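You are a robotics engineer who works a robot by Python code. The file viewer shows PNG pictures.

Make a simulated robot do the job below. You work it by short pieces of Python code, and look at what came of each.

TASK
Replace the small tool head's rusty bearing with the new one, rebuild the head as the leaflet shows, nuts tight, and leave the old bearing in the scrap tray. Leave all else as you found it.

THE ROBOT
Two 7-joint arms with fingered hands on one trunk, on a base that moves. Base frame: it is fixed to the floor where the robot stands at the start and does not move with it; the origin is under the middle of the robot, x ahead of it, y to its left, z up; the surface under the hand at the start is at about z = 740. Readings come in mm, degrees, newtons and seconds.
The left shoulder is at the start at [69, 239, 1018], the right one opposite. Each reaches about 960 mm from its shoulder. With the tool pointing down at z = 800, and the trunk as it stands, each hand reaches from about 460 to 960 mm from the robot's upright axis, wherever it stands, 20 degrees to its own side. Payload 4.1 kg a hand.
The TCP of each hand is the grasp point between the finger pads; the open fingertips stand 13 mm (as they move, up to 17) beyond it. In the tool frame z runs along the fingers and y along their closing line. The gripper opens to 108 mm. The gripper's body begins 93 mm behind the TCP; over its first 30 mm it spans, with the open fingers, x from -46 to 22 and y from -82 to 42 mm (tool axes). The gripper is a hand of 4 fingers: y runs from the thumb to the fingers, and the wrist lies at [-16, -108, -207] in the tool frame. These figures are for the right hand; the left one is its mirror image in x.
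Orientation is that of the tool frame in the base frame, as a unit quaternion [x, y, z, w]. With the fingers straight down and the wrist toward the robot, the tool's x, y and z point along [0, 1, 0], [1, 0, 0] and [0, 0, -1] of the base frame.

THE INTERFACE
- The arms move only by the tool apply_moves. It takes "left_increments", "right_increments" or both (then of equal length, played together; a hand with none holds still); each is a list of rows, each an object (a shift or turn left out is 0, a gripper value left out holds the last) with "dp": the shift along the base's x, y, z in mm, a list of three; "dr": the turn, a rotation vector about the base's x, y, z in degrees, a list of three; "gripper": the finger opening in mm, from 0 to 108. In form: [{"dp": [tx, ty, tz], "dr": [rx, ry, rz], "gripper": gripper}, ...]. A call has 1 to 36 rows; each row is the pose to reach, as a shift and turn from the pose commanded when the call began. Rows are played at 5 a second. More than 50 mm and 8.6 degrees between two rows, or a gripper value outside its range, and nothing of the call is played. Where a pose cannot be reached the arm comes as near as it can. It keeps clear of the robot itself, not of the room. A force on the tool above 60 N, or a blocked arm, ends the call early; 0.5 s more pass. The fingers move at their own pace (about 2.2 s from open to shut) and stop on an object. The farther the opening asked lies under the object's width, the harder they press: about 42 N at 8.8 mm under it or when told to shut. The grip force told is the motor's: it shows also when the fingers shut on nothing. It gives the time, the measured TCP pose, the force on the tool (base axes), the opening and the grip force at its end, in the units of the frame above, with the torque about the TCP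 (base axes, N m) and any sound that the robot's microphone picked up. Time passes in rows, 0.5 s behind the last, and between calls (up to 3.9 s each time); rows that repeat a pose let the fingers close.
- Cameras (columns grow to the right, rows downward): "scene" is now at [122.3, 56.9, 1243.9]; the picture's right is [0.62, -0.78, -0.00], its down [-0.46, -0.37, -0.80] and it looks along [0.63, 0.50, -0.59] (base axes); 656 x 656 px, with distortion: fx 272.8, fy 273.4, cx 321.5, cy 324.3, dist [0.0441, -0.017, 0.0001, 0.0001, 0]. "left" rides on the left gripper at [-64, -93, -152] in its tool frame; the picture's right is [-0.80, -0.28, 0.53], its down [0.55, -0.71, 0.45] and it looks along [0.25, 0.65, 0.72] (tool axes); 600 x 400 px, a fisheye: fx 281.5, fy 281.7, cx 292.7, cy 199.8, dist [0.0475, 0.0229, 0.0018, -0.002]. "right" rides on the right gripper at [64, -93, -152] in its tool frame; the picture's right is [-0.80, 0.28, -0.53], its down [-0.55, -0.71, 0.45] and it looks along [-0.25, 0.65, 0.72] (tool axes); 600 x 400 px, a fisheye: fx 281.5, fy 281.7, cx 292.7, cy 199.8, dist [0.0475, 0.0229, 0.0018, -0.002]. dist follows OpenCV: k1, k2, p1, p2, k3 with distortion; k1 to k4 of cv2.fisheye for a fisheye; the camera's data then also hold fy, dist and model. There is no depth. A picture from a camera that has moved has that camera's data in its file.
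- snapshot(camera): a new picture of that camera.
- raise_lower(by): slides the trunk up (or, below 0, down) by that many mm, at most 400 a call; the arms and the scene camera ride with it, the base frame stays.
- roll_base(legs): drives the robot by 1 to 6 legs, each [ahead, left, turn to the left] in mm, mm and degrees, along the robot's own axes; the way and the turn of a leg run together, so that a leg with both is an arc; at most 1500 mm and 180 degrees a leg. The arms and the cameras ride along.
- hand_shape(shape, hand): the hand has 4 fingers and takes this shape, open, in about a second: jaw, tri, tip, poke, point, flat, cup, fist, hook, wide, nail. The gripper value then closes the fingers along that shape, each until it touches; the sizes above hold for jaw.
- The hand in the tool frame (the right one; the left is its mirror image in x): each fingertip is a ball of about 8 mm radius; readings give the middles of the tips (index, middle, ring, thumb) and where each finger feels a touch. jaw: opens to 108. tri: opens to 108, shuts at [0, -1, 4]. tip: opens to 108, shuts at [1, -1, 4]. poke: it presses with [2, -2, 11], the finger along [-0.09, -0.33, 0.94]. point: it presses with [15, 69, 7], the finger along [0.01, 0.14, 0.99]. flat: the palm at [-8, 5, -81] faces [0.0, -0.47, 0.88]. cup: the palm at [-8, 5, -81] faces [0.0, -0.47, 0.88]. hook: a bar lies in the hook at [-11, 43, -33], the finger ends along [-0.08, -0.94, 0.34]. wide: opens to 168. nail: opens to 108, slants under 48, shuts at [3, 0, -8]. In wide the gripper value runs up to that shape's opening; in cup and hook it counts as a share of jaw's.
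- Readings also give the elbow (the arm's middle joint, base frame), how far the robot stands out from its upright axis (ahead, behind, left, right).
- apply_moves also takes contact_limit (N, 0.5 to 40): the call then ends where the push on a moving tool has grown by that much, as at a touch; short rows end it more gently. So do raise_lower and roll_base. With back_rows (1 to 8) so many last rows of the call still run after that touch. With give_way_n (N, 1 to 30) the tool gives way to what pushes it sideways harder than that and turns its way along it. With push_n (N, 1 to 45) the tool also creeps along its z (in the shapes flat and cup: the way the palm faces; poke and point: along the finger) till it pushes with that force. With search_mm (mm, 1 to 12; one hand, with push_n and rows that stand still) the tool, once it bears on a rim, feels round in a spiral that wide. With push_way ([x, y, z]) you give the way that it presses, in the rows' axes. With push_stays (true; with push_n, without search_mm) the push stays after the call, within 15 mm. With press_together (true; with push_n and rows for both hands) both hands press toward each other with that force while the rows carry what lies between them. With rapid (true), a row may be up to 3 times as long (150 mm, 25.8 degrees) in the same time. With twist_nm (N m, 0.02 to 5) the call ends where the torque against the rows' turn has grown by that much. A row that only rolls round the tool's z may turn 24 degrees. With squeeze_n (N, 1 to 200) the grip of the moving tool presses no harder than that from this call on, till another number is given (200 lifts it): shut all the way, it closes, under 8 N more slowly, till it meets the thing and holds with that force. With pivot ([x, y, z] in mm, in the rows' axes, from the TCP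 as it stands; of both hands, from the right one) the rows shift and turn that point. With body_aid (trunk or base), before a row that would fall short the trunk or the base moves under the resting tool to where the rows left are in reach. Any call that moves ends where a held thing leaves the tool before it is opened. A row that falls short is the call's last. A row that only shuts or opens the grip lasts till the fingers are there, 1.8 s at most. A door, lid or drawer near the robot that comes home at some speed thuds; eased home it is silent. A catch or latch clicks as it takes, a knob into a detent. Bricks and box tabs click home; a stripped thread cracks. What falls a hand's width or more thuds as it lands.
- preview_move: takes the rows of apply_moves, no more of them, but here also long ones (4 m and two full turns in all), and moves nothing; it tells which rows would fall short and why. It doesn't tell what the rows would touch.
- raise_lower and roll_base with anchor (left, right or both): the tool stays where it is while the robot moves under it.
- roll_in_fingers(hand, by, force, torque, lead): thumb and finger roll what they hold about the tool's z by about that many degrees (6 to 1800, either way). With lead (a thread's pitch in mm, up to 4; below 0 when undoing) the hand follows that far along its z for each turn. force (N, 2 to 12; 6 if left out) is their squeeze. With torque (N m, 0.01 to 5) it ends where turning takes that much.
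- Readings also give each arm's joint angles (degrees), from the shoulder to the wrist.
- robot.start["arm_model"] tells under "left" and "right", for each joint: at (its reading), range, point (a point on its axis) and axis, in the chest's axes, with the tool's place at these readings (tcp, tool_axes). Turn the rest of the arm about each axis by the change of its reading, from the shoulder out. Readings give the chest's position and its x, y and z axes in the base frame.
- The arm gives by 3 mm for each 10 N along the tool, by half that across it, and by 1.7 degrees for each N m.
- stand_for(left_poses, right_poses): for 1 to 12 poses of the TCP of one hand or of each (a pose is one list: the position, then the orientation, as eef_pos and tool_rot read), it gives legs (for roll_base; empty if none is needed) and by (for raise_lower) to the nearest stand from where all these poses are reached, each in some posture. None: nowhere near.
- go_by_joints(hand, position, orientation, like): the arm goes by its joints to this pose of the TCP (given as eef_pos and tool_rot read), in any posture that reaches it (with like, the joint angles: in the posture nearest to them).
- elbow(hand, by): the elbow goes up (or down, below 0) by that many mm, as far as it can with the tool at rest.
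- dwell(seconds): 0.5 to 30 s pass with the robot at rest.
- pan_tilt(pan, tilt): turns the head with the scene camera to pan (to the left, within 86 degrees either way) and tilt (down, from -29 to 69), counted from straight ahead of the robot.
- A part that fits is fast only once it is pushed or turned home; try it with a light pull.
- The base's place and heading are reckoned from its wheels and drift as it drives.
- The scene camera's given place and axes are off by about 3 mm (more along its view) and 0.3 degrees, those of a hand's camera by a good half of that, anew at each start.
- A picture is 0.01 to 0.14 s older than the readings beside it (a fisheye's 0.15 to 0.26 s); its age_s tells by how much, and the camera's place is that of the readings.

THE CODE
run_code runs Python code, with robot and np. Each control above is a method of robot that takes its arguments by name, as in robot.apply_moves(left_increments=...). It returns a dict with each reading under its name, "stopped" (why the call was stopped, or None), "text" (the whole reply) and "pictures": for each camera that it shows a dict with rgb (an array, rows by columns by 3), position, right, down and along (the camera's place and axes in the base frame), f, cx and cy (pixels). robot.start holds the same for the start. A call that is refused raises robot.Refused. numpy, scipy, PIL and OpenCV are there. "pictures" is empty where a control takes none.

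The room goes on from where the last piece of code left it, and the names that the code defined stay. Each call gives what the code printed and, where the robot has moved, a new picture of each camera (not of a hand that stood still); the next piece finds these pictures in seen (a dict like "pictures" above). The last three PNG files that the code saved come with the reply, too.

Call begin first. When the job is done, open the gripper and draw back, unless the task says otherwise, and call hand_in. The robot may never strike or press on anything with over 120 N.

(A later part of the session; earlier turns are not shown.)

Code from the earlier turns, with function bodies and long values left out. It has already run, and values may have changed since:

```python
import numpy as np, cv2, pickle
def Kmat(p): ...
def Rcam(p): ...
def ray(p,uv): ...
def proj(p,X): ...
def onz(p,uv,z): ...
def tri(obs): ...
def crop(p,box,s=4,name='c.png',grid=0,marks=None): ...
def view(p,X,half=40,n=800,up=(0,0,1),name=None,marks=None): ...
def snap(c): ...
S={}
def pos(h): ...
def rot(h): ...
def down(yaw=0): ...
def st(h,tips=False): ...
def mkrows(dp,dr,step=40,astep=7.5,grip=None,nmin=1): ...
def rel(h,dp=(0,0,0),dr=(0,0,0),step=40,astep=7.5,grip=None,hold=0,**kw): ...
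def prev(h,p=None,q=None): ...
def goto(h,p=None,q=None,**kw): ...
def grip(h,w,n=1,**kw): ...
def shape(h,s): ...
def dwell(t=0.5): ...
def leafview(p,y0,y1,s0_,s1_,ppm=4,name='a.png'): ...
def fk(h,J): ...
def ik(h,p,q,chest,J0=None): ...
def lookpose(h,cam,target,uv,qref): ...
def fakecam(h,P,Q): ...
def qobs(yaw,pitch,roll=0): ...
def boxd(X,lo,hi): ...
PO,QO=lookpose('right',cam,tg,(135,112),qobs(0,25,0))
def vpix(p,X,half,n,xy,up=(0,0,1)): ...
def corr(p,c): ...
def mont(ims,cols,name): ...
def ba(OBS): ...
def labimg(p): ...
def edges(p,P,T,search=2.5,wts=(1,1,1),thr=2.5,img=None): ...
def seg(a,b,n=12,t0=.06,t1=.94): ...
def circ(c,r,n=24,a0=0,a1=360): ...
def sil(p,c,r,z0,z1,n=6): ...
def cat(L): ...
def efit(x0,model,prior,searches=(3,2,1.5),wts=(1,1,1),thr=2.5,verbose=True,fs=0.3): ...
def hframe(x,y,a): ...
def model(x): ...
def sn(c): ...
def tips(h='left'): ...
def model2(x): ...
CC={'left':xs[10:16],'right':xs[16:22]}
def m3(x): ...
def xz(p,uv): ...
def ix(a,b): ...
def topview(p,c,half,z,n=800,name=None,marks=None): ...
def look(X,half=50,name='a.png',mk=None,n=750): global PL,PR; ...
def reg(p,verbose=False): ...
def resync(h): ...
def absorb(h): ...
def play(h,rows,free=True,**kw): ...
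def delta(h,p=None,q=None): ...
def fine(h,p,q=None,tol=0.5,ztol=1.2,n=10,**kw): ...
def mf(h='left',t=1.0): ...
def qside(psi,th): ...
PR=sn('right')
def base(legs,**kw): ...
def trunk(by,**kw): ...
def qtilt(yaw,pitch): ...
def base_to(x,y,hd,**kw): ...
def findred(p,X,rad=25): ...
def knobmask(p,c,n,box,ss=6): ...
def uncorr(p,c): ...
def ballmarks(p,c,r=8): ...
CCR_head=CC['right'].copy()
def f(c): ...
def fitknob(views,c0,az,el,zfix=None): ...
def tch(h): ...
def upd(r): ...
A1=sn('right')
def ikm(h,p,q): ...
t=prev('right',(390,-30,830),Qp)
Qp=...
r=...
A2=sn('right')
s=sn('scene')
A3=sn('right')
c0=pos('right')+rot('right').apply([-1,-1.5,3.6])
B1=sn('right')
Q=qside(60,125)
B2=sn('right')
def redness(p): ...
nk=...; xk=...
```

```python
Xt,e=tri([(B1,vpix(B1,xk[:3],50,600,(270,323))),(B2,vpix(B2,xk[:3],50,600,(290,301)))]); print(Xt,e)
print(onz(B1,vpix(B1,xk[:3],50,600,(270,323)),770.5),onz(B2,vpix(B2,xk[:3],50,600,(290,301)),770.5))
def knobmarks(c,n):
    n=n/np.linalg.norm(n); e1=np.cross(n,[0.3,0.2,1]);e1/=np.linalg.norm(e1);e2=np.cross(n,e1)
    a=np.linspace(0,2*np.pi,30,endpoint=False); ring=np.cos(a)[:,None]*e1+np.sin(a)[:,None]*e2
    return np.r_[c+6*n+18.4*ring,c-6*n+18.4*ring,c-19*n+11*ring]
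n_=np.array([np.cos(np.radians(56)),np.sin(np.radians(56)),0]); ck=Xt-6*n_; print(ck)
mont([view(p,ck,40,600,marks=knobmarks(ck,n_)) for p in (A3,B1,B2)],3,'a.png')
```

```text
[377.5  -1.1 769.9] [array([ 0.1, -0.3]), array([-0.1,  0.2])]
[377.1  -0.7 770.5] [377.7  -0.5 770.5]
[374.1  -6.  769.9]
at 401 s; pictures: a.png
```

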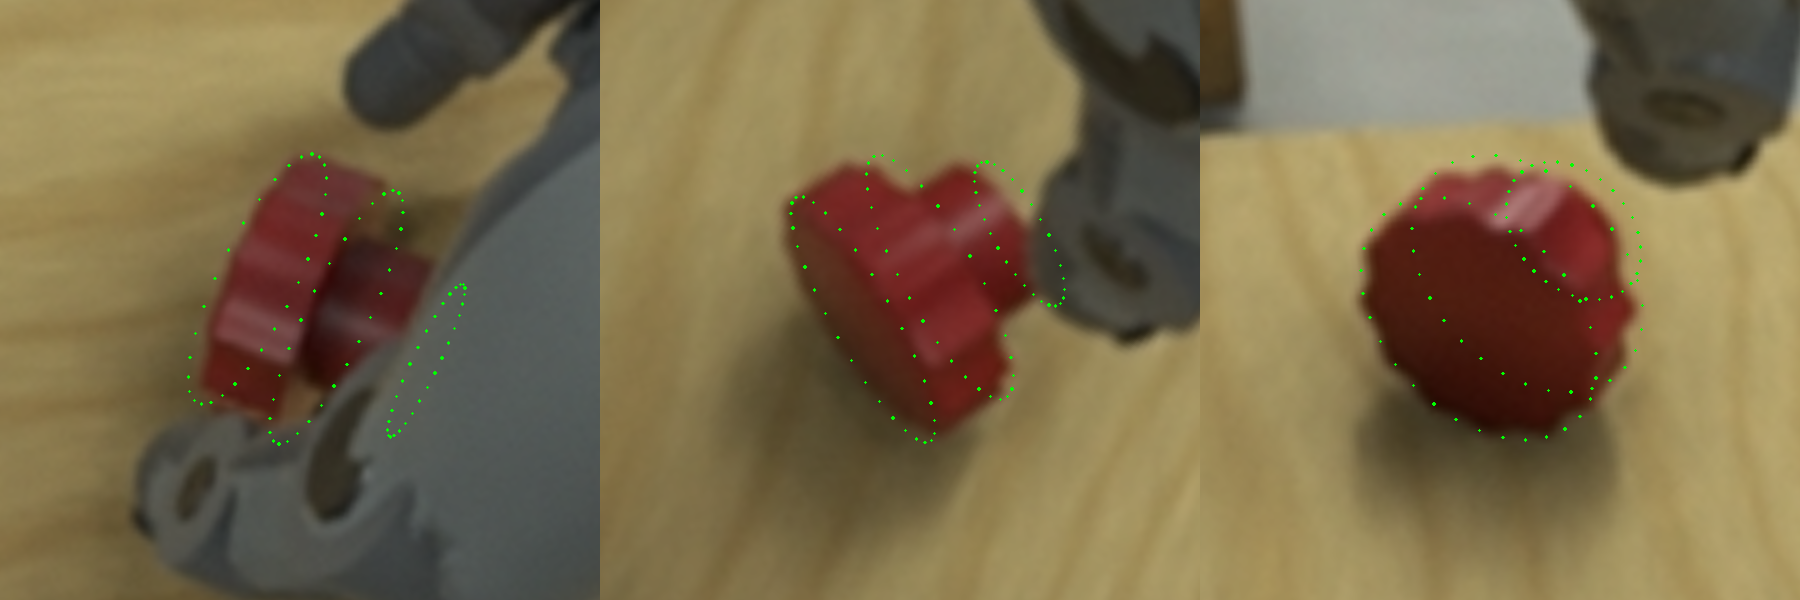

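```python
ck=ck+0.5*n_
Q=qside(57,122); G=ck-Q.apply([-1,-1.5,3.6])
goto('right',G-Q.apply([0,0,30]),Q,step=8,grip=52,contact_limit=4)
r=goto('right',G,Q,step=3,contact_limit=3)
if not r['stopped']: fine('right',G,Q,tol=0.7,ztol=0.8)
dwell(0.5); st('right'); B3=sn('right')
grip('right',0,squeeze_n=5); grip('right',0,n=4); st('right',1); B4=sn('right')
rel('right',(0,0,8),step=3,hold=2); st('right'); B5=sn('right')
mont([crop(p,(230,190,350,320),5,None) for p in (B3,B4,B5)],3,'a.png')
```

```text
right t 406.3 pos [377.4  -4.1 773.2] rpy [-32.2   0.2 -33. ] F [0.2, 0.0, 1.0] T [-0.02, -0.01, -0.01] w 53.0 gf 0.2 stop: None
   > left_mean force: [0.0, -0.45, -0.01]
   > right_mean force: [0.23, -0.29, 0.03]
right t 408.9 pos [377.4  -4.1 773.1] rpy [-32.2   0.2 -33. ] F [-0.9, 0.7, 0.2] T [0.0, 0.01, 0.0] w 29.3 gf 4.9 stop: None
   tips [[0.5, 20.3, 5.5], [-8.8, -2.9, -60.5], [-27.2, -5.6, -69.7], [-2.1, -26.9, 3.2]] J [100.4, 13.0, -118.0, 96.2, -94.9, 89.9, -56.4] elb [395.2, -79.4, 1202.7]
   > left_mean force: [-0.05, 0.07, -0.05]
   > right_mean force: [0.08, 0.04, -0.07]
   > right_touch: [[-1.3, 14.8, 5.0], -, -, [-2.1, -20.6, 3.4]]
   > right joints allow a turn about the tool's z of: [260.0, -90.0]
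right t 410.4 pos [376.3  -4.3 779.4] rpy [-32.3   0.1 -33.1] F [-0.7, -0.4, -0.5] T [-0.02, 0.02, -0.02] w 30.7 gf 4.8 stop: None
   > left_mean force: [0.26, -0.03, -0.08]
   > right_mean force: [-0.12, 0.15, -0.06]
   > right_touch: [[-1.6, 15.2, 3.7], -, -, [-2.7, -21.7, 2.7]]
   > right joints allow a turn about the tool's z of: [260.0, -90.0]
at 410 s; pictures: scene, right, a.png
```

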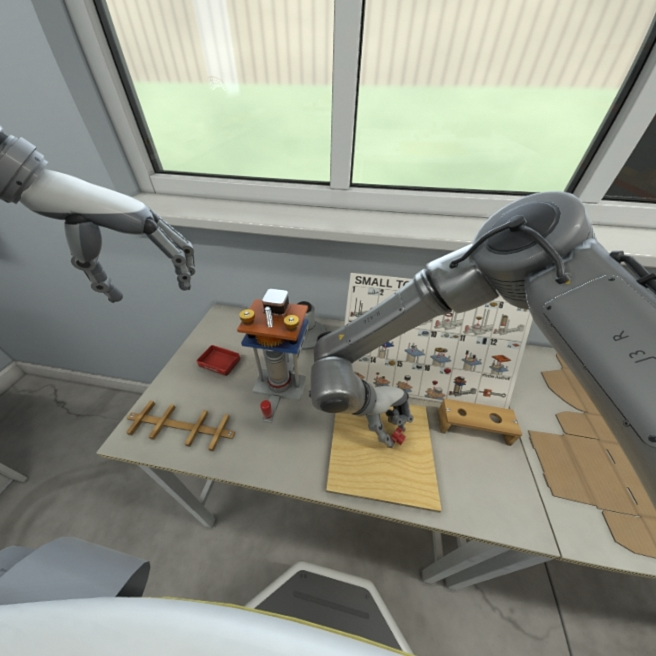

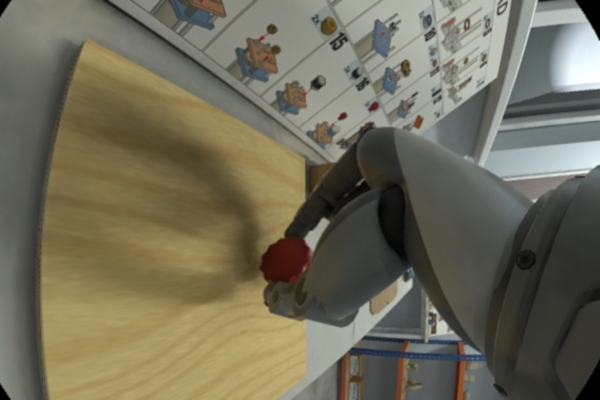

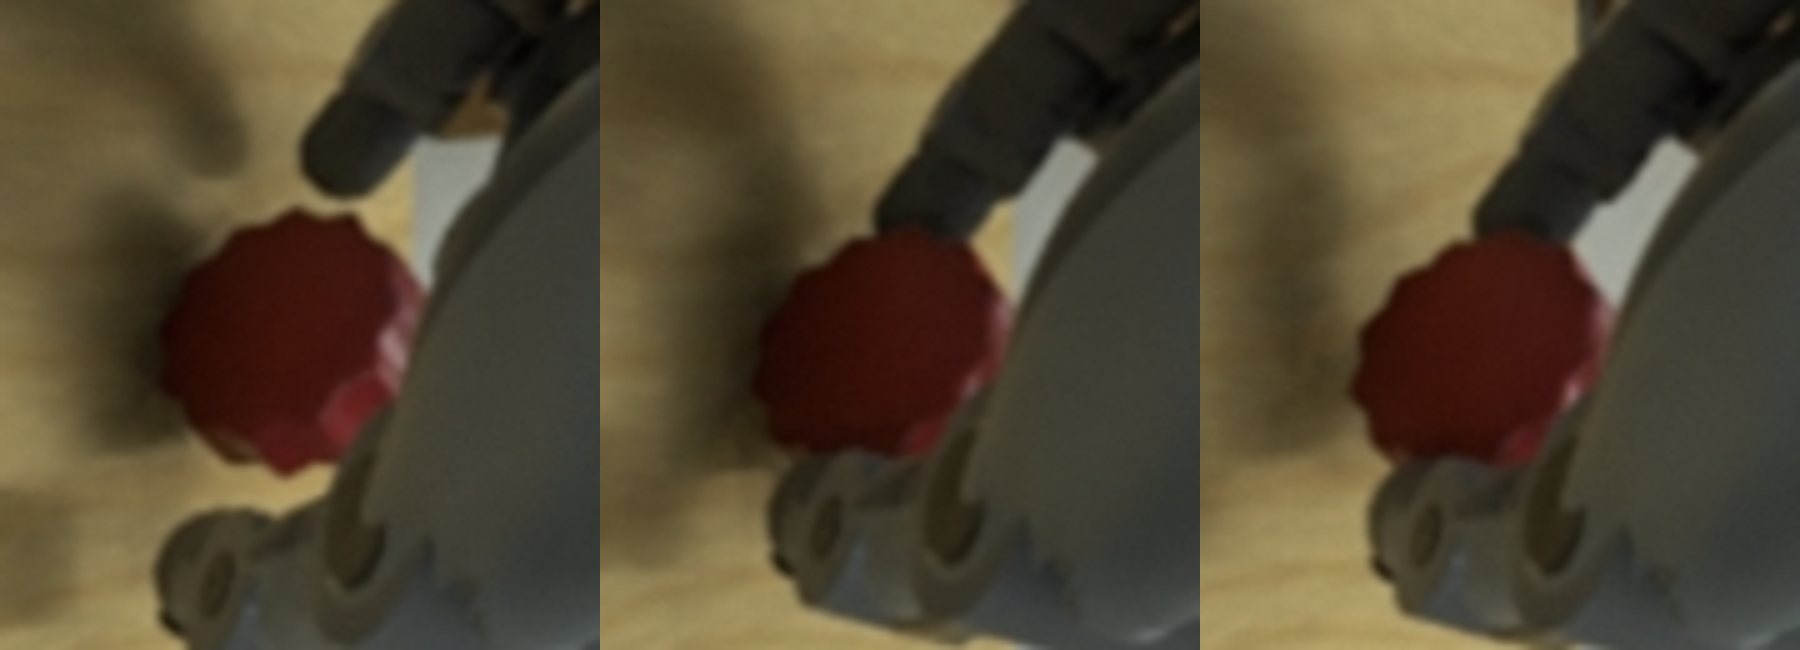

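```python
Q2=qside(35,38)
rel('right',(0,-10,30),step=10)
goto('right',(400,-30,820),qside(45,90),step=15,astep=6); st('right')
t=prev('right',(420,-40,800),Q2); print(t.split('\n')[0])
if t.startswith('every'):
    goto('right',(420,-40,800),Q2,step=15,astep=6,hold=2); dwell(0.5); st('right',1)
    B6=sn('right'); S6=sn('scene'); c=pos('right')+rot('right').apply([-1.7,-3,3.6])
    mont([view(B6,c,40,600,marks=knobmarks(c,np.array([0,0,1.]))),view(S6,c,40,600)],2,'a.png')
```

```text
right t 413.4 pos [399.7 -29.6 820.8] rpy [  0.1  -0.  -45.1] F [-1.1, -0.6, -0.6] T [0.01, 0.01, 0.04] w 30.6 gf 5.0 stop: None
   > right_touch: [[-0.3, 15.9, 4.1], -, -, [-2.1, -20.9, 2.6]]
   > right joints allow a turn about the tool's z of: [250.0, -190.0]
every row is in reach
right t 416.6 pos [419.6 -40.4 799.7] rpy [ 52.1  -0.1 -54.8] F [0.0, -1.2, -0.4] T [-0.01, 0.0, 0.02] w 31.5 gf 5.2 stop: None
   tips [[-0.4, 19.4, 3.6], [-8.8, -2.9, -60.5], [-27.2, -5.6, -69.7], [-2.4, -28.0, 2.4]] J [89.2, 26.1, -124.3, 132.3, -160.9, 106.1, 36.1] elb [400.0, -192.7, 1155.5]
   > left_mean force: [0.02, -0.03, -0.05]
   > right_mean force: [0.26, -0.1, -0.49]
   > right_touch: [[-1.1, 15.2, 4.0], -, -, [-1.8, -21.1, 2.7]]
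at 417 s; pictures: scene, right, a.png
```

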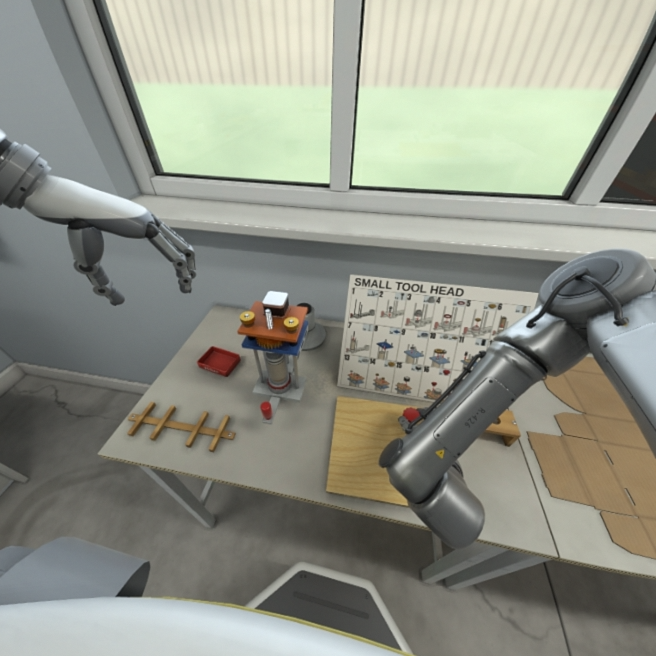

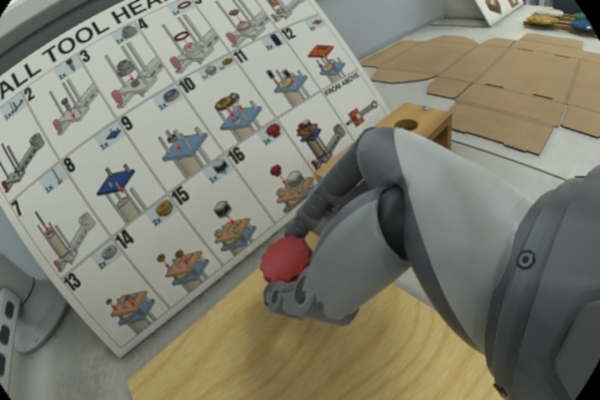

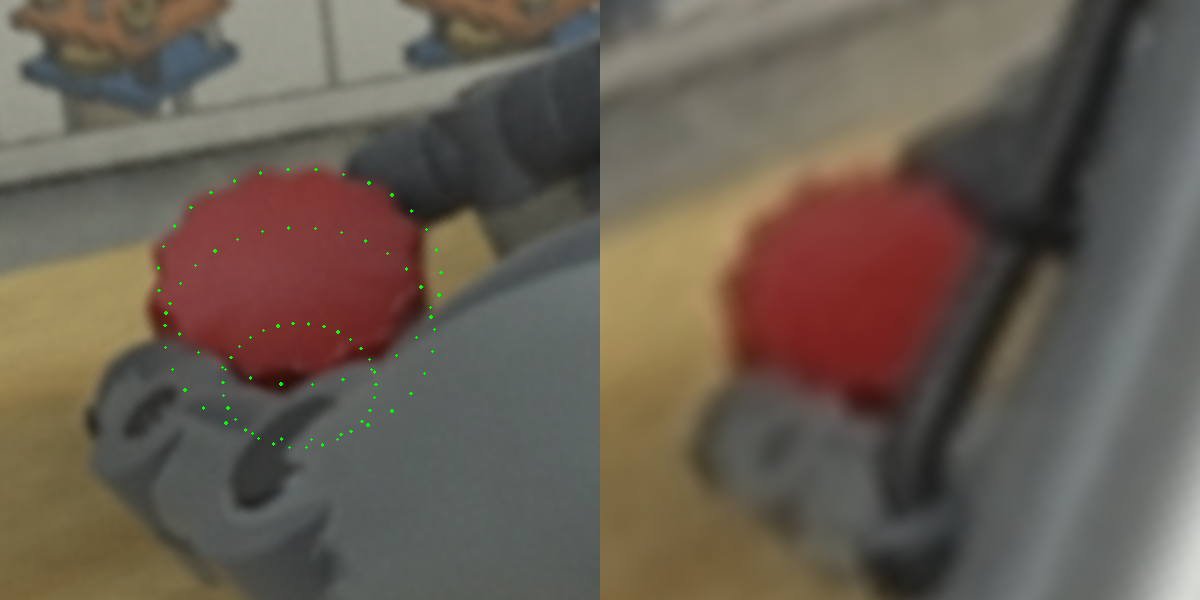

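```python
r=rel('right',(0,0,-18),step=4,contact_limit=3)
if not r['stopped']: r=rel('right',(0,0,-16),step=1.2,contact_limit=2.5)
st('right'); print(mf('right',0.5))
if r['stopped']:
    grip('right',54); st('right')
    rel('right',Q2.apply([0,0,-25])+[0,0,25],step=8); rel('right',(0,0,50),hold=2); dwell(0.5)
B7=sn('right'); view(B7,(422,-36,770),45,700,name='a.png')
```

```text
right t 420.5 pos [419.  -39.8 772.9] rpy [ 52.2  -0.1 -54.9] F [0.2, -0.4, 2.4] T [0.0, 0.01, -0.04] w 31.3 gf 5.2 stop: stopped in row 9 (right hand): the force on the tool changed by as much as was asked; the commanded pose now lies on the row's line, as far along as the tool got
   > right_touch: [[-0.6, 14.7, 4.3], -, -, [-2.5, -21.5, 3.0]]
   > right joints allow a turn about the tool's z of: [320.0, -20.0]
   > stopped in row 9 (right hand): the force on the tool changed by as much as was asked; the commanded pose now lies on the row's line, as far along as the tool got
[-0.2 -0.2  2. ]
right t 422.6 pos [419.1 -39.7 772.5] rpy [ 52.1  -0.1 -54.8] F [0.2, -0.5, -0.2] T [0.04, 0.04, -0.02] w 54.6 gf 0.0 stop: None
   > left_mean force: [-0.13, 0.14, -0.29]
   > right_mean force: [0.02, -0.07, 0.35]
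   > right joints allow a turn about the tool's z of: [320.0, -20.0]
at 426 s; pictures: scene, right, a.png
```

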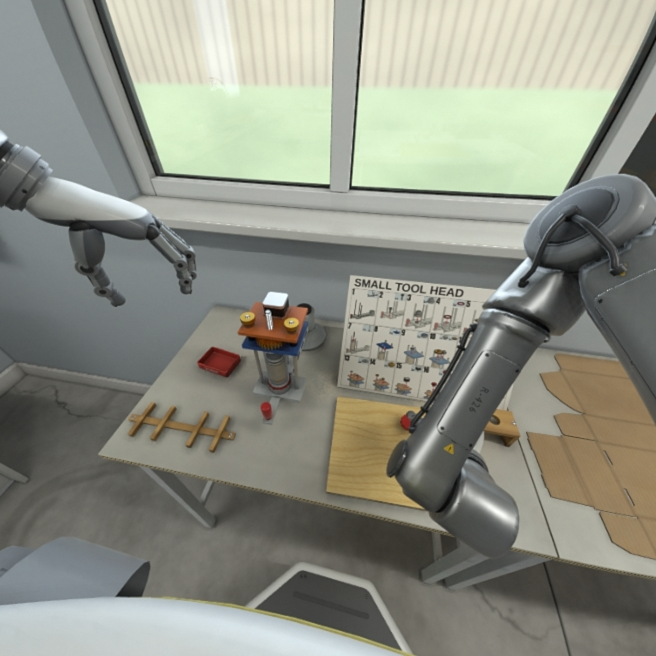

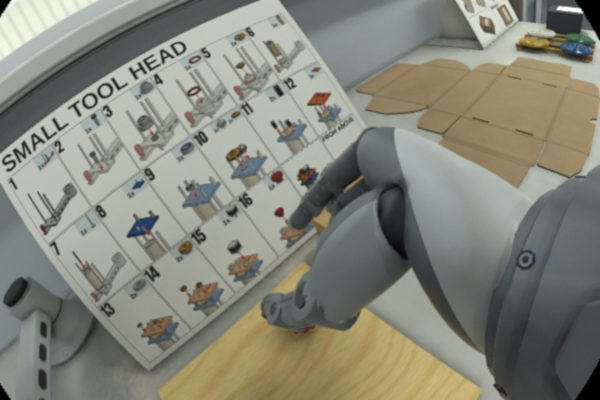

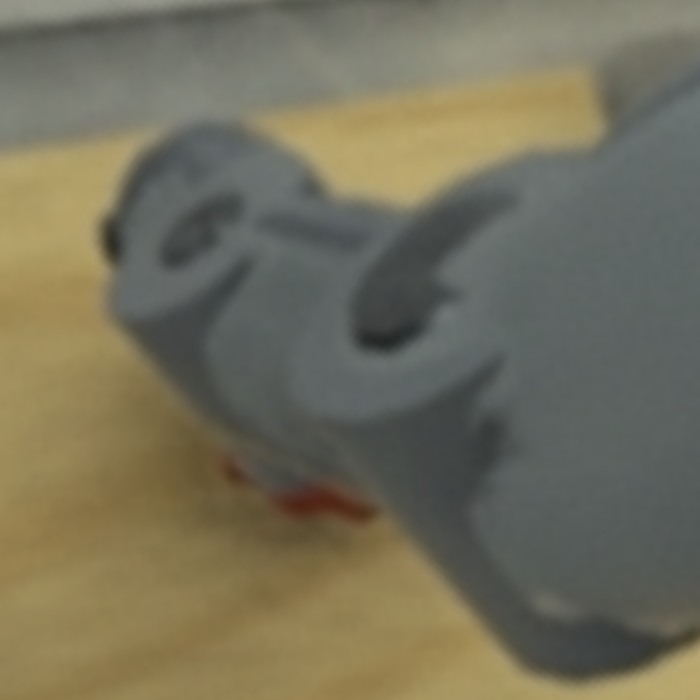

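```python
goto('right',(410,-110,900),down(0),grip=10,hold=2); dwell(0.5); st('right',1); C1=sn('right')
goto('right',(440,-230,860),down(-10),hold=2); dwell(0.5); st('right',1); C2=sn('right')
HX,HY=421.5,276
goto('left',(440,330,1130),down(-60),grip=30); goto('left',(HX+50,HY+14,1120),down(-60),hold=2); dwell(0.5); V1=sn('left'); st('left',1)
goto('left',(HX+30,HY-5,1110),down(-88),hold=2); dwell(0.5); V2=sn('left'); st('left',1)
mont([view(C1,(422,-36,770),45,500),topview(C1,(440,-180),90,793,500),topview(C2,(440,-180),90,793,500),topview(V1,(HX+20,HY),80,1006.2,500),topview(V2,(HX+20,HY),80,1006.2,500)],3,'a.png')
```

```text
right t 428.0 pos [408.4 -74.6 877.4] rpy [ 31.6  -6.1 -33.7] F [0.7, 1.0, -0.8] T [0.0, 0.01, 0.01] w 11.5 gf 0.2 stop: None
   tips [[1.9, 8.7, 2.9], [-10.2, -4.5, -52.1], [-26.5, -7.1, -60.6], [1.1, -10.6, 1.5]] J [122.3, 14.1, -146.7, 144.0, -156.7, 78.2, 41.0] elb [351.3, -59.7, 1343.2]
   > left_mean force: [-0.19, -0.12, 0.22]
   > right_mean force: [-0.1, 0.17, 0.28]
right t 430.4 pos [ 440.2 -229.2  862. ] rpy [  0.2   0.1 -10. ] F [-0.9, 0.4, 0.2] T [-0.03, -0.03, -0.01] w 10.2 gf 0.0 stop: None
   tips [[0.9, 13.6, 3.4], [-9.5, -4.1, -50.9], [-26.6, -8.3, -60.4], [0.1, -14.0, 2.5]] J [120.9, 61.8, -147.1, 128.2, -144.8, 42.4, -53.6] elb [274.0, -356.5, 1373.5]
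   > left_mean force: [0.05, 0.08, 0.05]
   > right_mean force: [-0.1, -0.08, 0.09]
left t 434.0 pos [ 471.1  288.9 1122.1] rpy [  0.1  -0.  -60. ] F [-0.9, -0.3, -0.6] T [0.0, 0.03, -0.01] w 30.4 gf 0.0 stop: None
   tips [[-9.1, 24.1, 3.8], [10.4, 22.7, 4.3], [26.0, 23.3, 0.6], [1.3, -23.1, 3.0]] J [-46.5, 136.6, 63.9, 115.3, 132.9, -43.5, -14.1] elb [145.0, 583.8, 1380.1]
   > left_mean force: [0.14, -0.1, 0.25]
   > right_mean force: [0.37, -0.11, -0.23]
left t 435.8 pos [ 452.2  269.9 1110.8] rpy [ -0.2   0.  -87.9] F [0.1, 0.4, 0.3] T [0.01, -0.01, -0.04] w 30.4 gf 0.1 stop: None
   tips [[-9.1, 24.1, 3.8], [10.4, 22.7, 4.3], [26.0, 23.3, 0.6], [1.3, -23.1, 3.0]] J [-57.9, 140.0, 76.5, 106.9, 147.9, -57.4, -47.1] elb [183.2, 574.9, 1363.2]
   > left_mean force: [0.18, 0.06, 0.18]
   > right_mean force: [0.1, -0.16, 0.15]
at 436 s; pictures: scene, right, left, a.png
```

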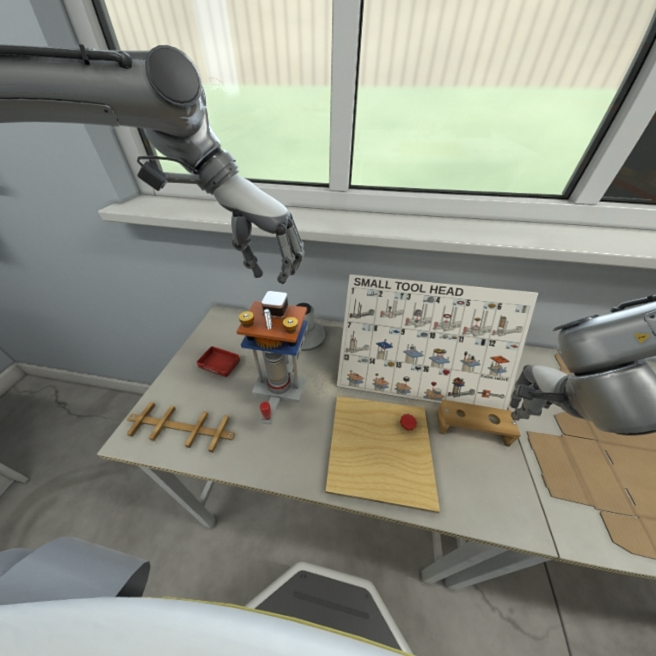

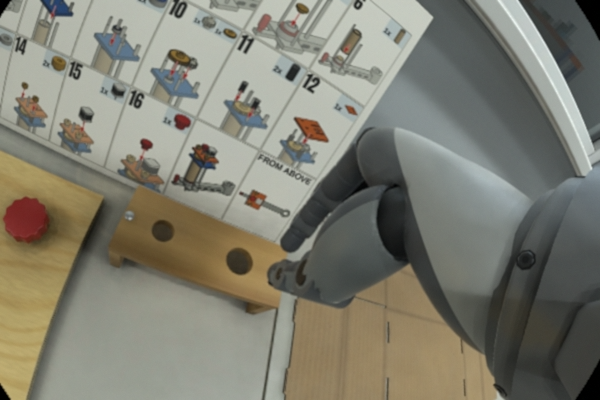

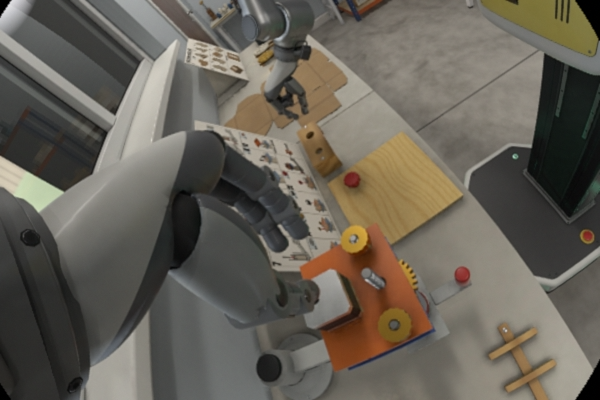

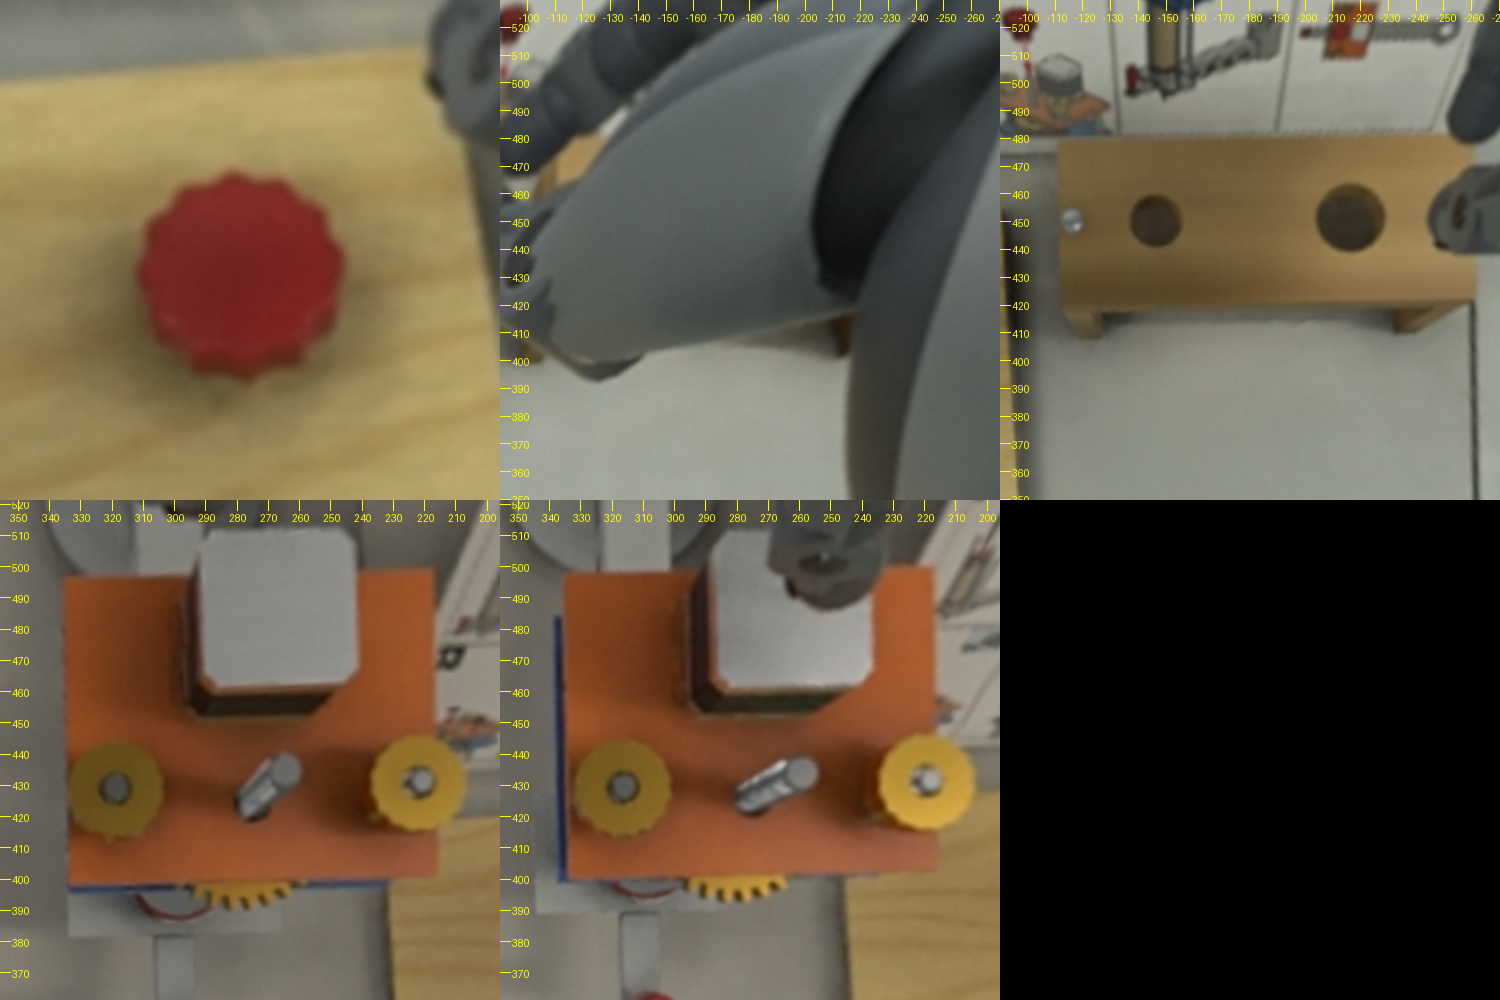

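```python
_play=play
def play(h,rows,**kw):
    r=_play(h,rows,**kw)
    for l in r['text'].split('\n'):
        if 'out of reach' in l or 'fell short' in l or 'fall short' in l: print('   !!',l[:200]); r['stopped']=r['stopped'] or 'short'
    return r
for v in(V1,V2): labimg(v)
def mh(x):
    H=hframe(*x[:3]); zt=x[3]; out=[]
    for i,v in enumerate((V1,V2)):
        p=dict(v); p['position']=v['position']+x[4+3*i:7+3*i]
        FL,FR,BL,BR=H(-25.4,59,zt),H(-25.4,-59,zt),H(72.8,59,zt),H(72.8,-59,zt)
        out.append((p,*cat([seg(FL,FR,16),seg(FL,BL,10,.5,.94),seg(FR,BR,10,.55,.94),seg(BL,BR,5,.03,.2),seg(BL,BR,5,.88,.97)]+[circ(H(0,s*44.6,zt+20.4),13.9,20) for s in(1,-1)])))
    return out
x,sd=efit([425.5,275.5,1.2,1006.2]+[0]*6,mh,[5,5,3,2]+[.3]*6); print(x.round(2).tolist(),sd[:4].round(2).tolist())
HX,HY,HA=x[:3]; H=hframe(HX,HY,HA)
def sq(c,a,w,z,cut=4):
    F=hframe(c[0],c[1],a); h=w/2
    return cat([seg(F(-h,h-cut,z),F(-h,-h+cut,z),8),seg(F(h,h-cut,z),F(h,-h+cut,z),8),seg(F(h-cut,h,z),F(-h+cut,h,z),8),seg(F(h-cut,-h,z),F(-h+cut,-h,z),8)])
xm,sd=efit([*H(48,0,0)[:2],HA,42,1042],lambda x:[(v,*sq(x[:2],x[2],x[3],x[4])) for v in(V1,V2)],[4,4,3,.5,3]); print('motor',xm.round(2).tolist(),sd.round(2).tolist())
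mont([view(v,xm[[0,1,4]],45,600,marks=sq(xm[:2],xm[2],xm[3],xm[4])[0]) for v in (V1,V2)],2,'a.png')
print('bench',tri([(C2,(162.5,230.5)),(V2,(317,153.5))]),tri([(C2,(239,261)),(V2,(312,137))]))
crop(V2,(290,110,370,200),8,'b.png',grid=10)
```

```text
n/med res [(85, 0.26), (86, 0.17)]
[425.88, 275.35, 1.1, 1006.68, 0.69, 0.01, 0.09, -0.69, -0.01, -0.11] [0.23, 0.23, 0.07, 0.34]
n/med res [(32, 0.19), (22, 0.82)]
motor [469.91, 276.72, 1.51, 42.66, 1045.89] [0.61, 0.4, 0.51, 0.3, 1.37]
bench (array([ 457. , -146.9,  788.8]), [array([ 3.3, -4.7]), array([ 1.9, -0.3])]) (array([ 454.4, -218.4,  784.8]), [array([-0.1,  0.2]), array([-0.1,  0. ])])
at 436 s; pictures: a.png, b.png
```

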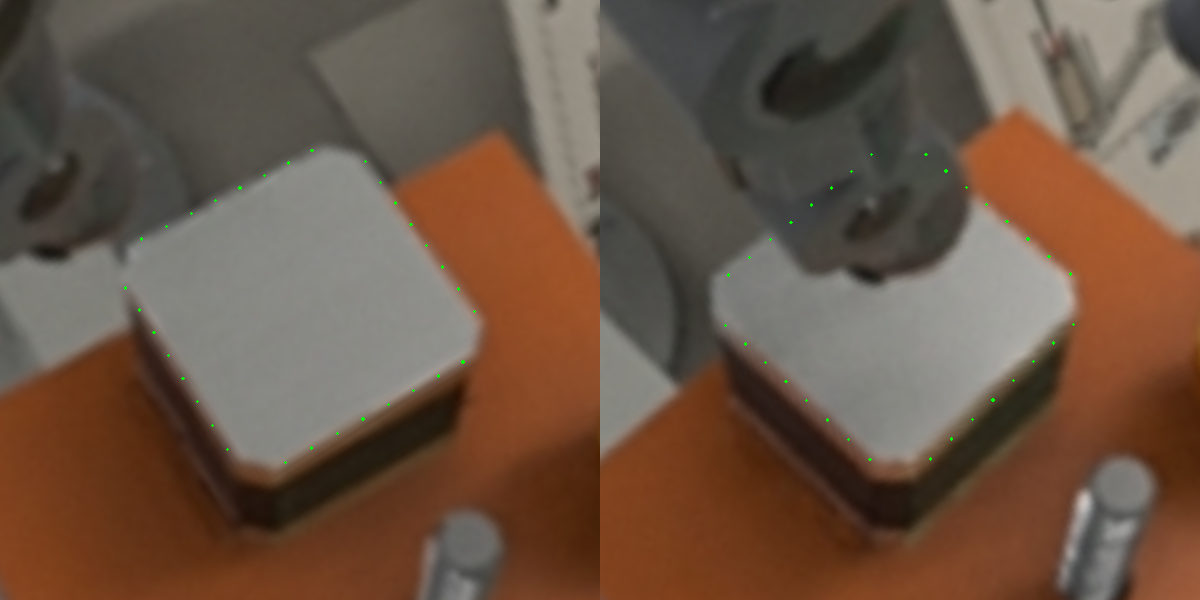

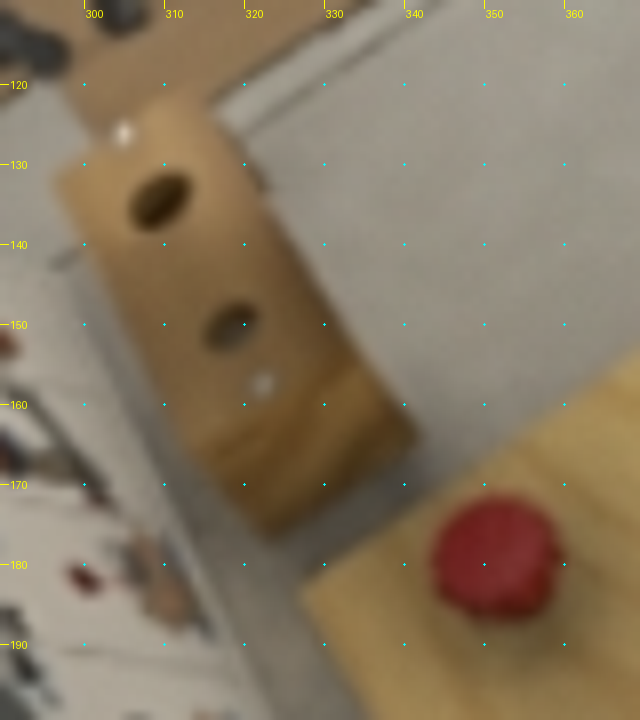

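```python
xm,sd=efit([*H(46,0,0)[:2],HA,42,1044],lambda x:[(V1,*sq(x[:2],x[2],x[3],x[4]))],[4,4,3,.3,1]); print('motor',xm.round(2).tolist())
PO2=PO+[6,19,0]
goto('right',(440,-200,1000),down(0)); print(prev('right',(420,60,1000),qobs(0,25)).split('\n')[0])
r=goto('right',(420,60,1000),qobs(0,25)); st('right',1)
t=prev('right',PO2,QO); print(t.split('\n')[0])
if t.startswith('every') and not r['stopped']: goto('right',PO2,QO,step=20,hold=2); st('right',1)
shape('left','tri'); grip('left',60)
QM=down(-90+HA); MX,MY=H(46,0,0)[:2]; print(MX,MY)
goto('left',(MX,MY,1080),QM,step=15)
r=goto('left',(MX,MY,1036),QM,step=4,contact_limit=4); fine('left',(MX,MY,1035),QM); dwell(0.5); st('left',1)
CCR_own=CC['right'].copy(); CC['right']=CCR_head
look((MX-10,MY,1025),55)
```

```text
n/med res [(32, 0.25)]
motor [470.22, 276.5, 1.02, 42.54, 1045.06]
every row is in reach
right t 439.6 pos [419.2  61.  999.7] rpy [ -0.2 -25.1  -0. ] F [0.6, -0.1, -1.4] T [0.02, -0.02, 0.01] w 10.2 gf 0.1 stop: None
   tips [[0.9, 13.6, 3.4], [-9.5, -4.1, -50.9], [-26.6, -8.3, -60.4], [0.1, -14.0, 2.5]] J [124.3, 30.5, -104.8, 134.8, -129.2, 89.0, -41.6] elb [331.7, -144.0, 1397.8]
   > right joints allow a turn about the tool's z of: [270.0, -170.0]
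every row is in reach
right t 441.2 pos [434.5 145.9 990.7] rpy [  9.4 -34.8   4.5] F [0.1, -0.5, 0.4] T [-0.03, -0.02, 0.04] w 10.2 gf 0.1 stop: None
   tips [[0.9, 13.6, 3.4], [-9.5, -4.1, -50.9], [-26.6, -8.3, -60.4], [0.1, -14.0, 2.5]] J [120.5, 21.1, -104.4, 131.2, -145.5, 94.1, -34.6] elb [350.0, -91.7, 1359.3]
   > left_mean force: [-0.02, -0.1, 0.15]
   > right_mean force: [-0.02, 0.32, 0.31]
   > right joints allow a turn about the tool's z of: [320.0, -30.0]
471.87207846018987 276.2397917481338
left t 449.7 pos [ 471.5  276.  1035.5] rpy [ -0.1  -0.1 -89. ] F [-0.6, -0.3, 0.1] T [0.0, 0.01, -0.02] w 59.4 gf 0.1 stop: None
   tips [[-8.9, 37.3, 4.3], [10.0, 37.2, 4.5], [27.7, -7.9, -60.0], [3.6, -38.5, 3.2]] J [-65.4, 143.0, 73.7, 106.4, 145.7, -50.6, -53.7] elb [211.9, 564.2, 1341.9]
   > left_mean force: [0.22, 0.04, 0.21]
   > right_mean force: [-0.21, -0.34, 0.33]
at 450 s; pictures: scene, right, left, a.png
```

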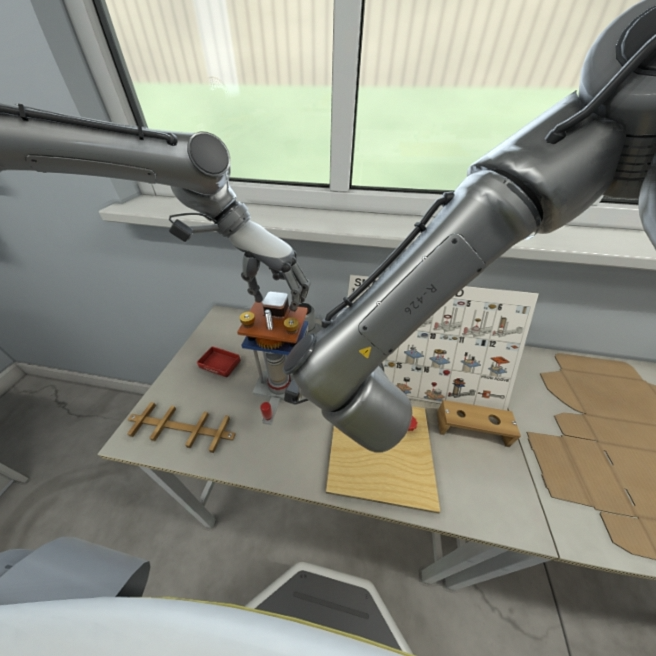

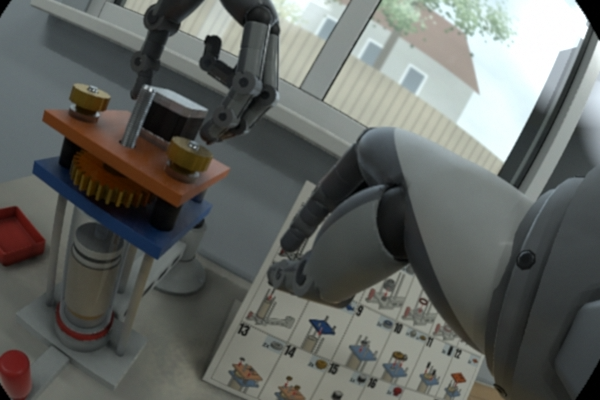

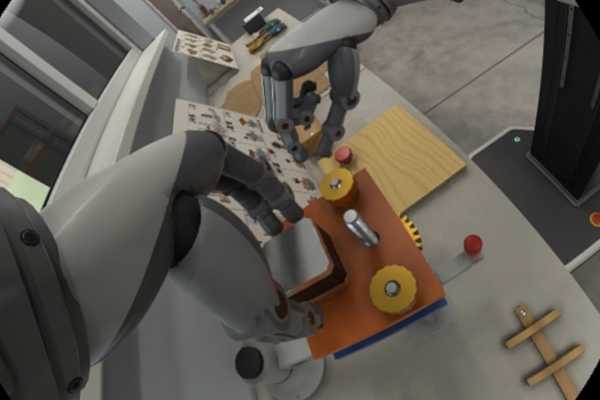

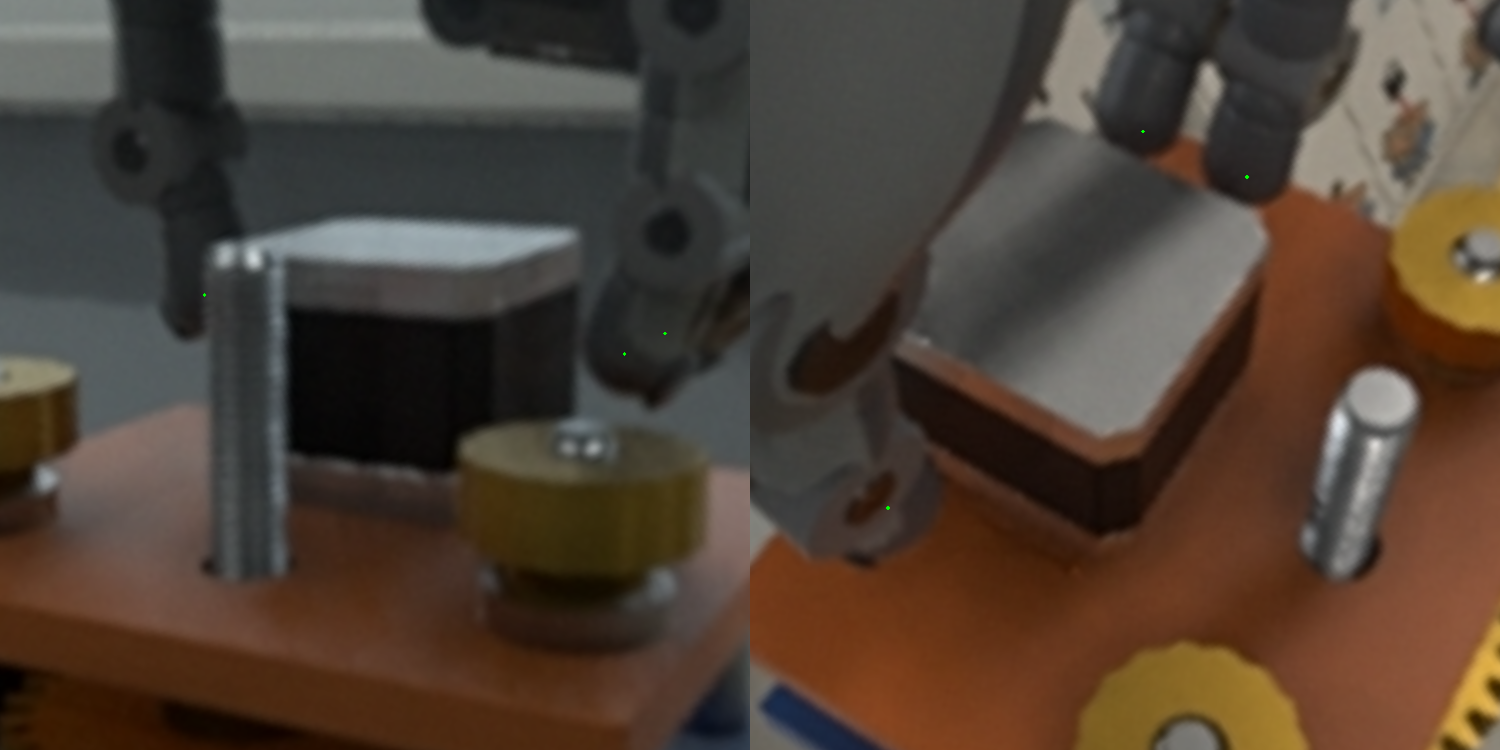

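```python
grip('left',0,squeeze_n=12); grip('left',0,n=3); st('left',1)
MOT_G=(pos('left'),rot('left')); MOT_PIC=sn('left'); MOT_PICR=sn('right')
for i in range(6):
    r=rel('left',(0,0,1.5),step=1.5,hold=2,free=False)
    print(pos('left'),r['left_mean force'],S['left_gripper_width'],tch('left'),r['stopped'])
    if r['stopped'] or r['left_mean force'][2]<-9: break
look((MX-10,MY,1025),55)
```

```text
left t 452.5 pos [ 471.6  276.  1035.2] rpy [ -0.1  -0.1 -89. ] F [0.0, -0.1, 0.0] T [-0.04, 0.01, -0.01] w 38.1 gf 11.9 stop: None
   tips [[-9.2, 25.4, 4.8], [8.9, 26.4, 4.2], [27.7, -4.9, -71.5], [2.2, -28.2, 3.6]] J [-65.5, 143.0, 73.7, 106.5, 145.7, -50.6, -53.7] elb [211.5, 567.2, 1339.1]
   > left_mean force: [0.35, 0.17, -0.03]
   > left_touch: [[-8.8, 20.3, 3.4], [8.8, 20.9, 4.2], -, [1.5, -22.7, 3.1]]
   > right_mean force: [0.05, -0.04, -0.14]
   > left joints allow a turn about the tool's z of: [10.0, -40.0]
[ 470.3  274.9 1037.1] [-0.14, 0.04, -1.75] 37.9 [[-9.0, 20.1, 3.6], [9.5, 19.6, 4.8], [1.8, -22.3, 2.9]] None
[ 471.5  276.6 1038.5] [0.23, -0.22, -2.32] 36.8 [[-9.2, 20.0, 4.3], [9.1, 19.8, 4.7], [1.6, -22.2, 2.6]] None
[ 471.5  276.6 1038.5] [0.13, -0.12, -2.61] 36.8 [[-10.1, 19.2, 4.1], [8.6, 20.6, 4.5], [2.2, -21.8, 2.9]] None
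[ 471.4  276.2 1040.5] [0.08, 0.21, -2.57] 37.0 [[-10.3, 19.8, 4.5], [10.0, 20.4, 3.9], [1.6, -21.7, 2.9]] None
[ 469.7  275.4 1042.6] [-0.12, 0.04, -2.5] 37.0 [[-9.6, 19.3, 4.4], [9.9, 20.3, 4.5], [2.4, -22.4, 3.1]] None
[ 471.1  276.2 1044.5] [0.33, -0.24, -2.36] 37.0 [[-10.4, 20.0, 3.8], [10.2, 20.3, 3.6], [1.8, -22.1, 3.5]] None
at 459 s; pictures: scene, left, a.png
```

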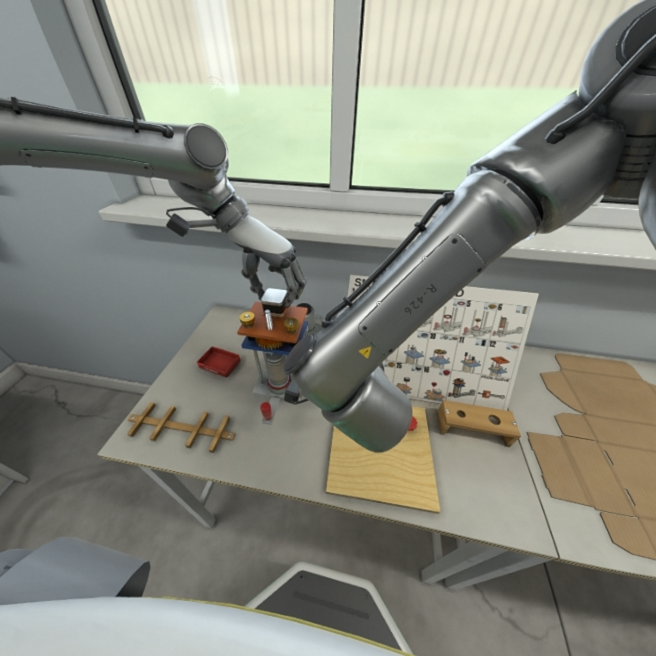

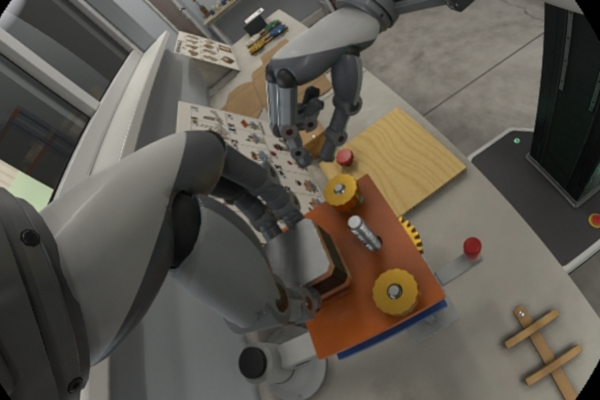

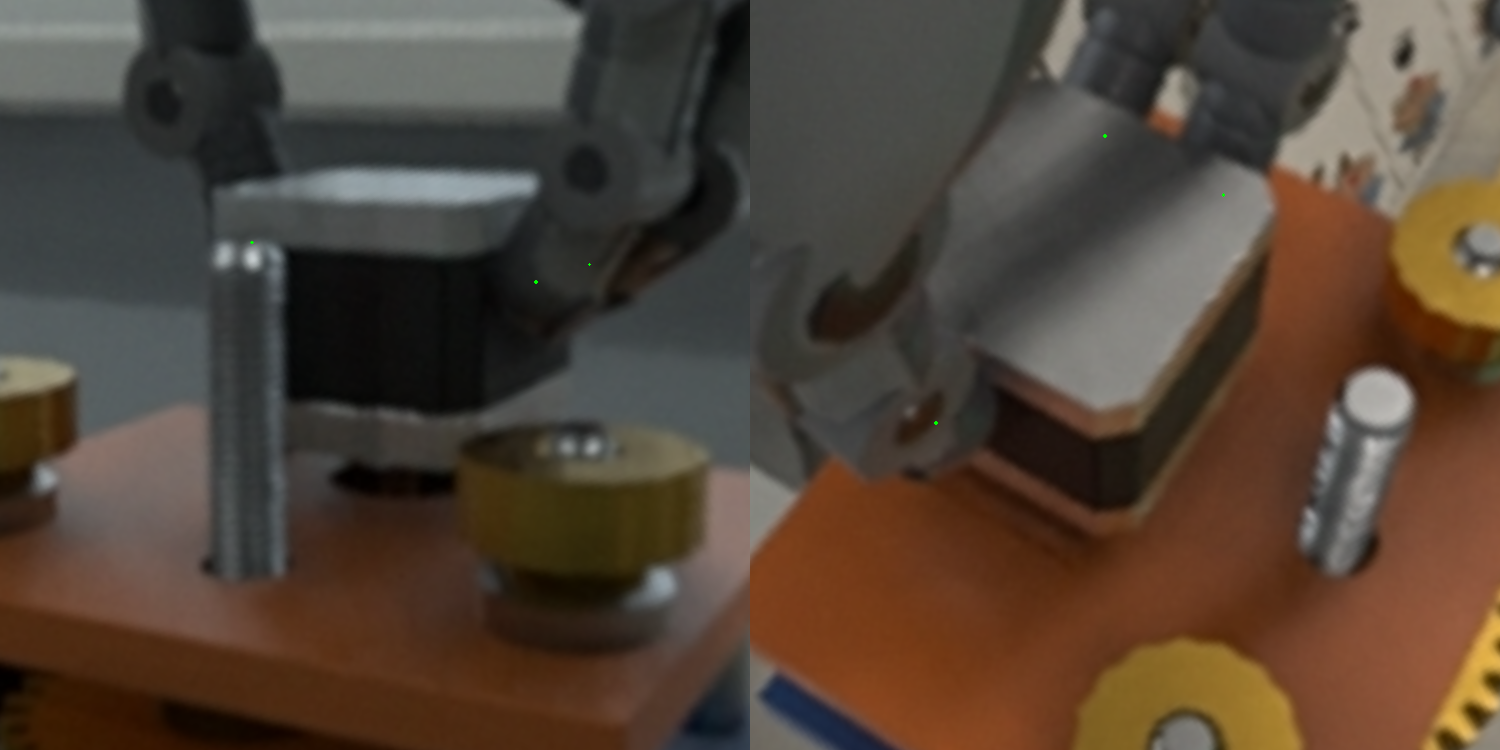

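```python
r=rel('left',(0,0,30),step=3,contact_limit=4,hold=2); st('left')
MOT_UP=(pos('left'),rot('left'))
look((MX,MY,1035),50); MOT_UPR=PR; MOT_UPL=PL
print(prev('left',(455,-217,900),QM).split('\n')[0])
```

```text
left t 462.1 pos [ 472.   276.6 1074.9] rpy [ -0.1  -0.1 -89. ] F [-0.2, -0.2, -2.6] T [0.0, 0.0, 0.02] w 37.3 gf 12.0 stop: None
   > left_mean force: [-0.06, 0.22, -2.37]
   > left_touch: [[-9.4, 20.5, 3.6], [10.0, 20.8, 4.3], -, [1.7, -21.9, 2.5]]
   > right_mean force: [-0.17, -0.28, -0.15]
   > left joints allow a turn about the tool's z of: [10.0, -50.0]
left hand would fall short: row 2, 3, 4, 5, 6, 7, 8, 9, 10, 11, 12, 13, 14 (row 2: joint 1, 2 at its end (1 is at the shoulder); short by 20.0 mm and 0.0 degrees; another posture of the arm reaches the last pose; with body_aid the robot looks for a place from which the rows are in reach)
at 462 s; pictures: scene, left, a.png
```

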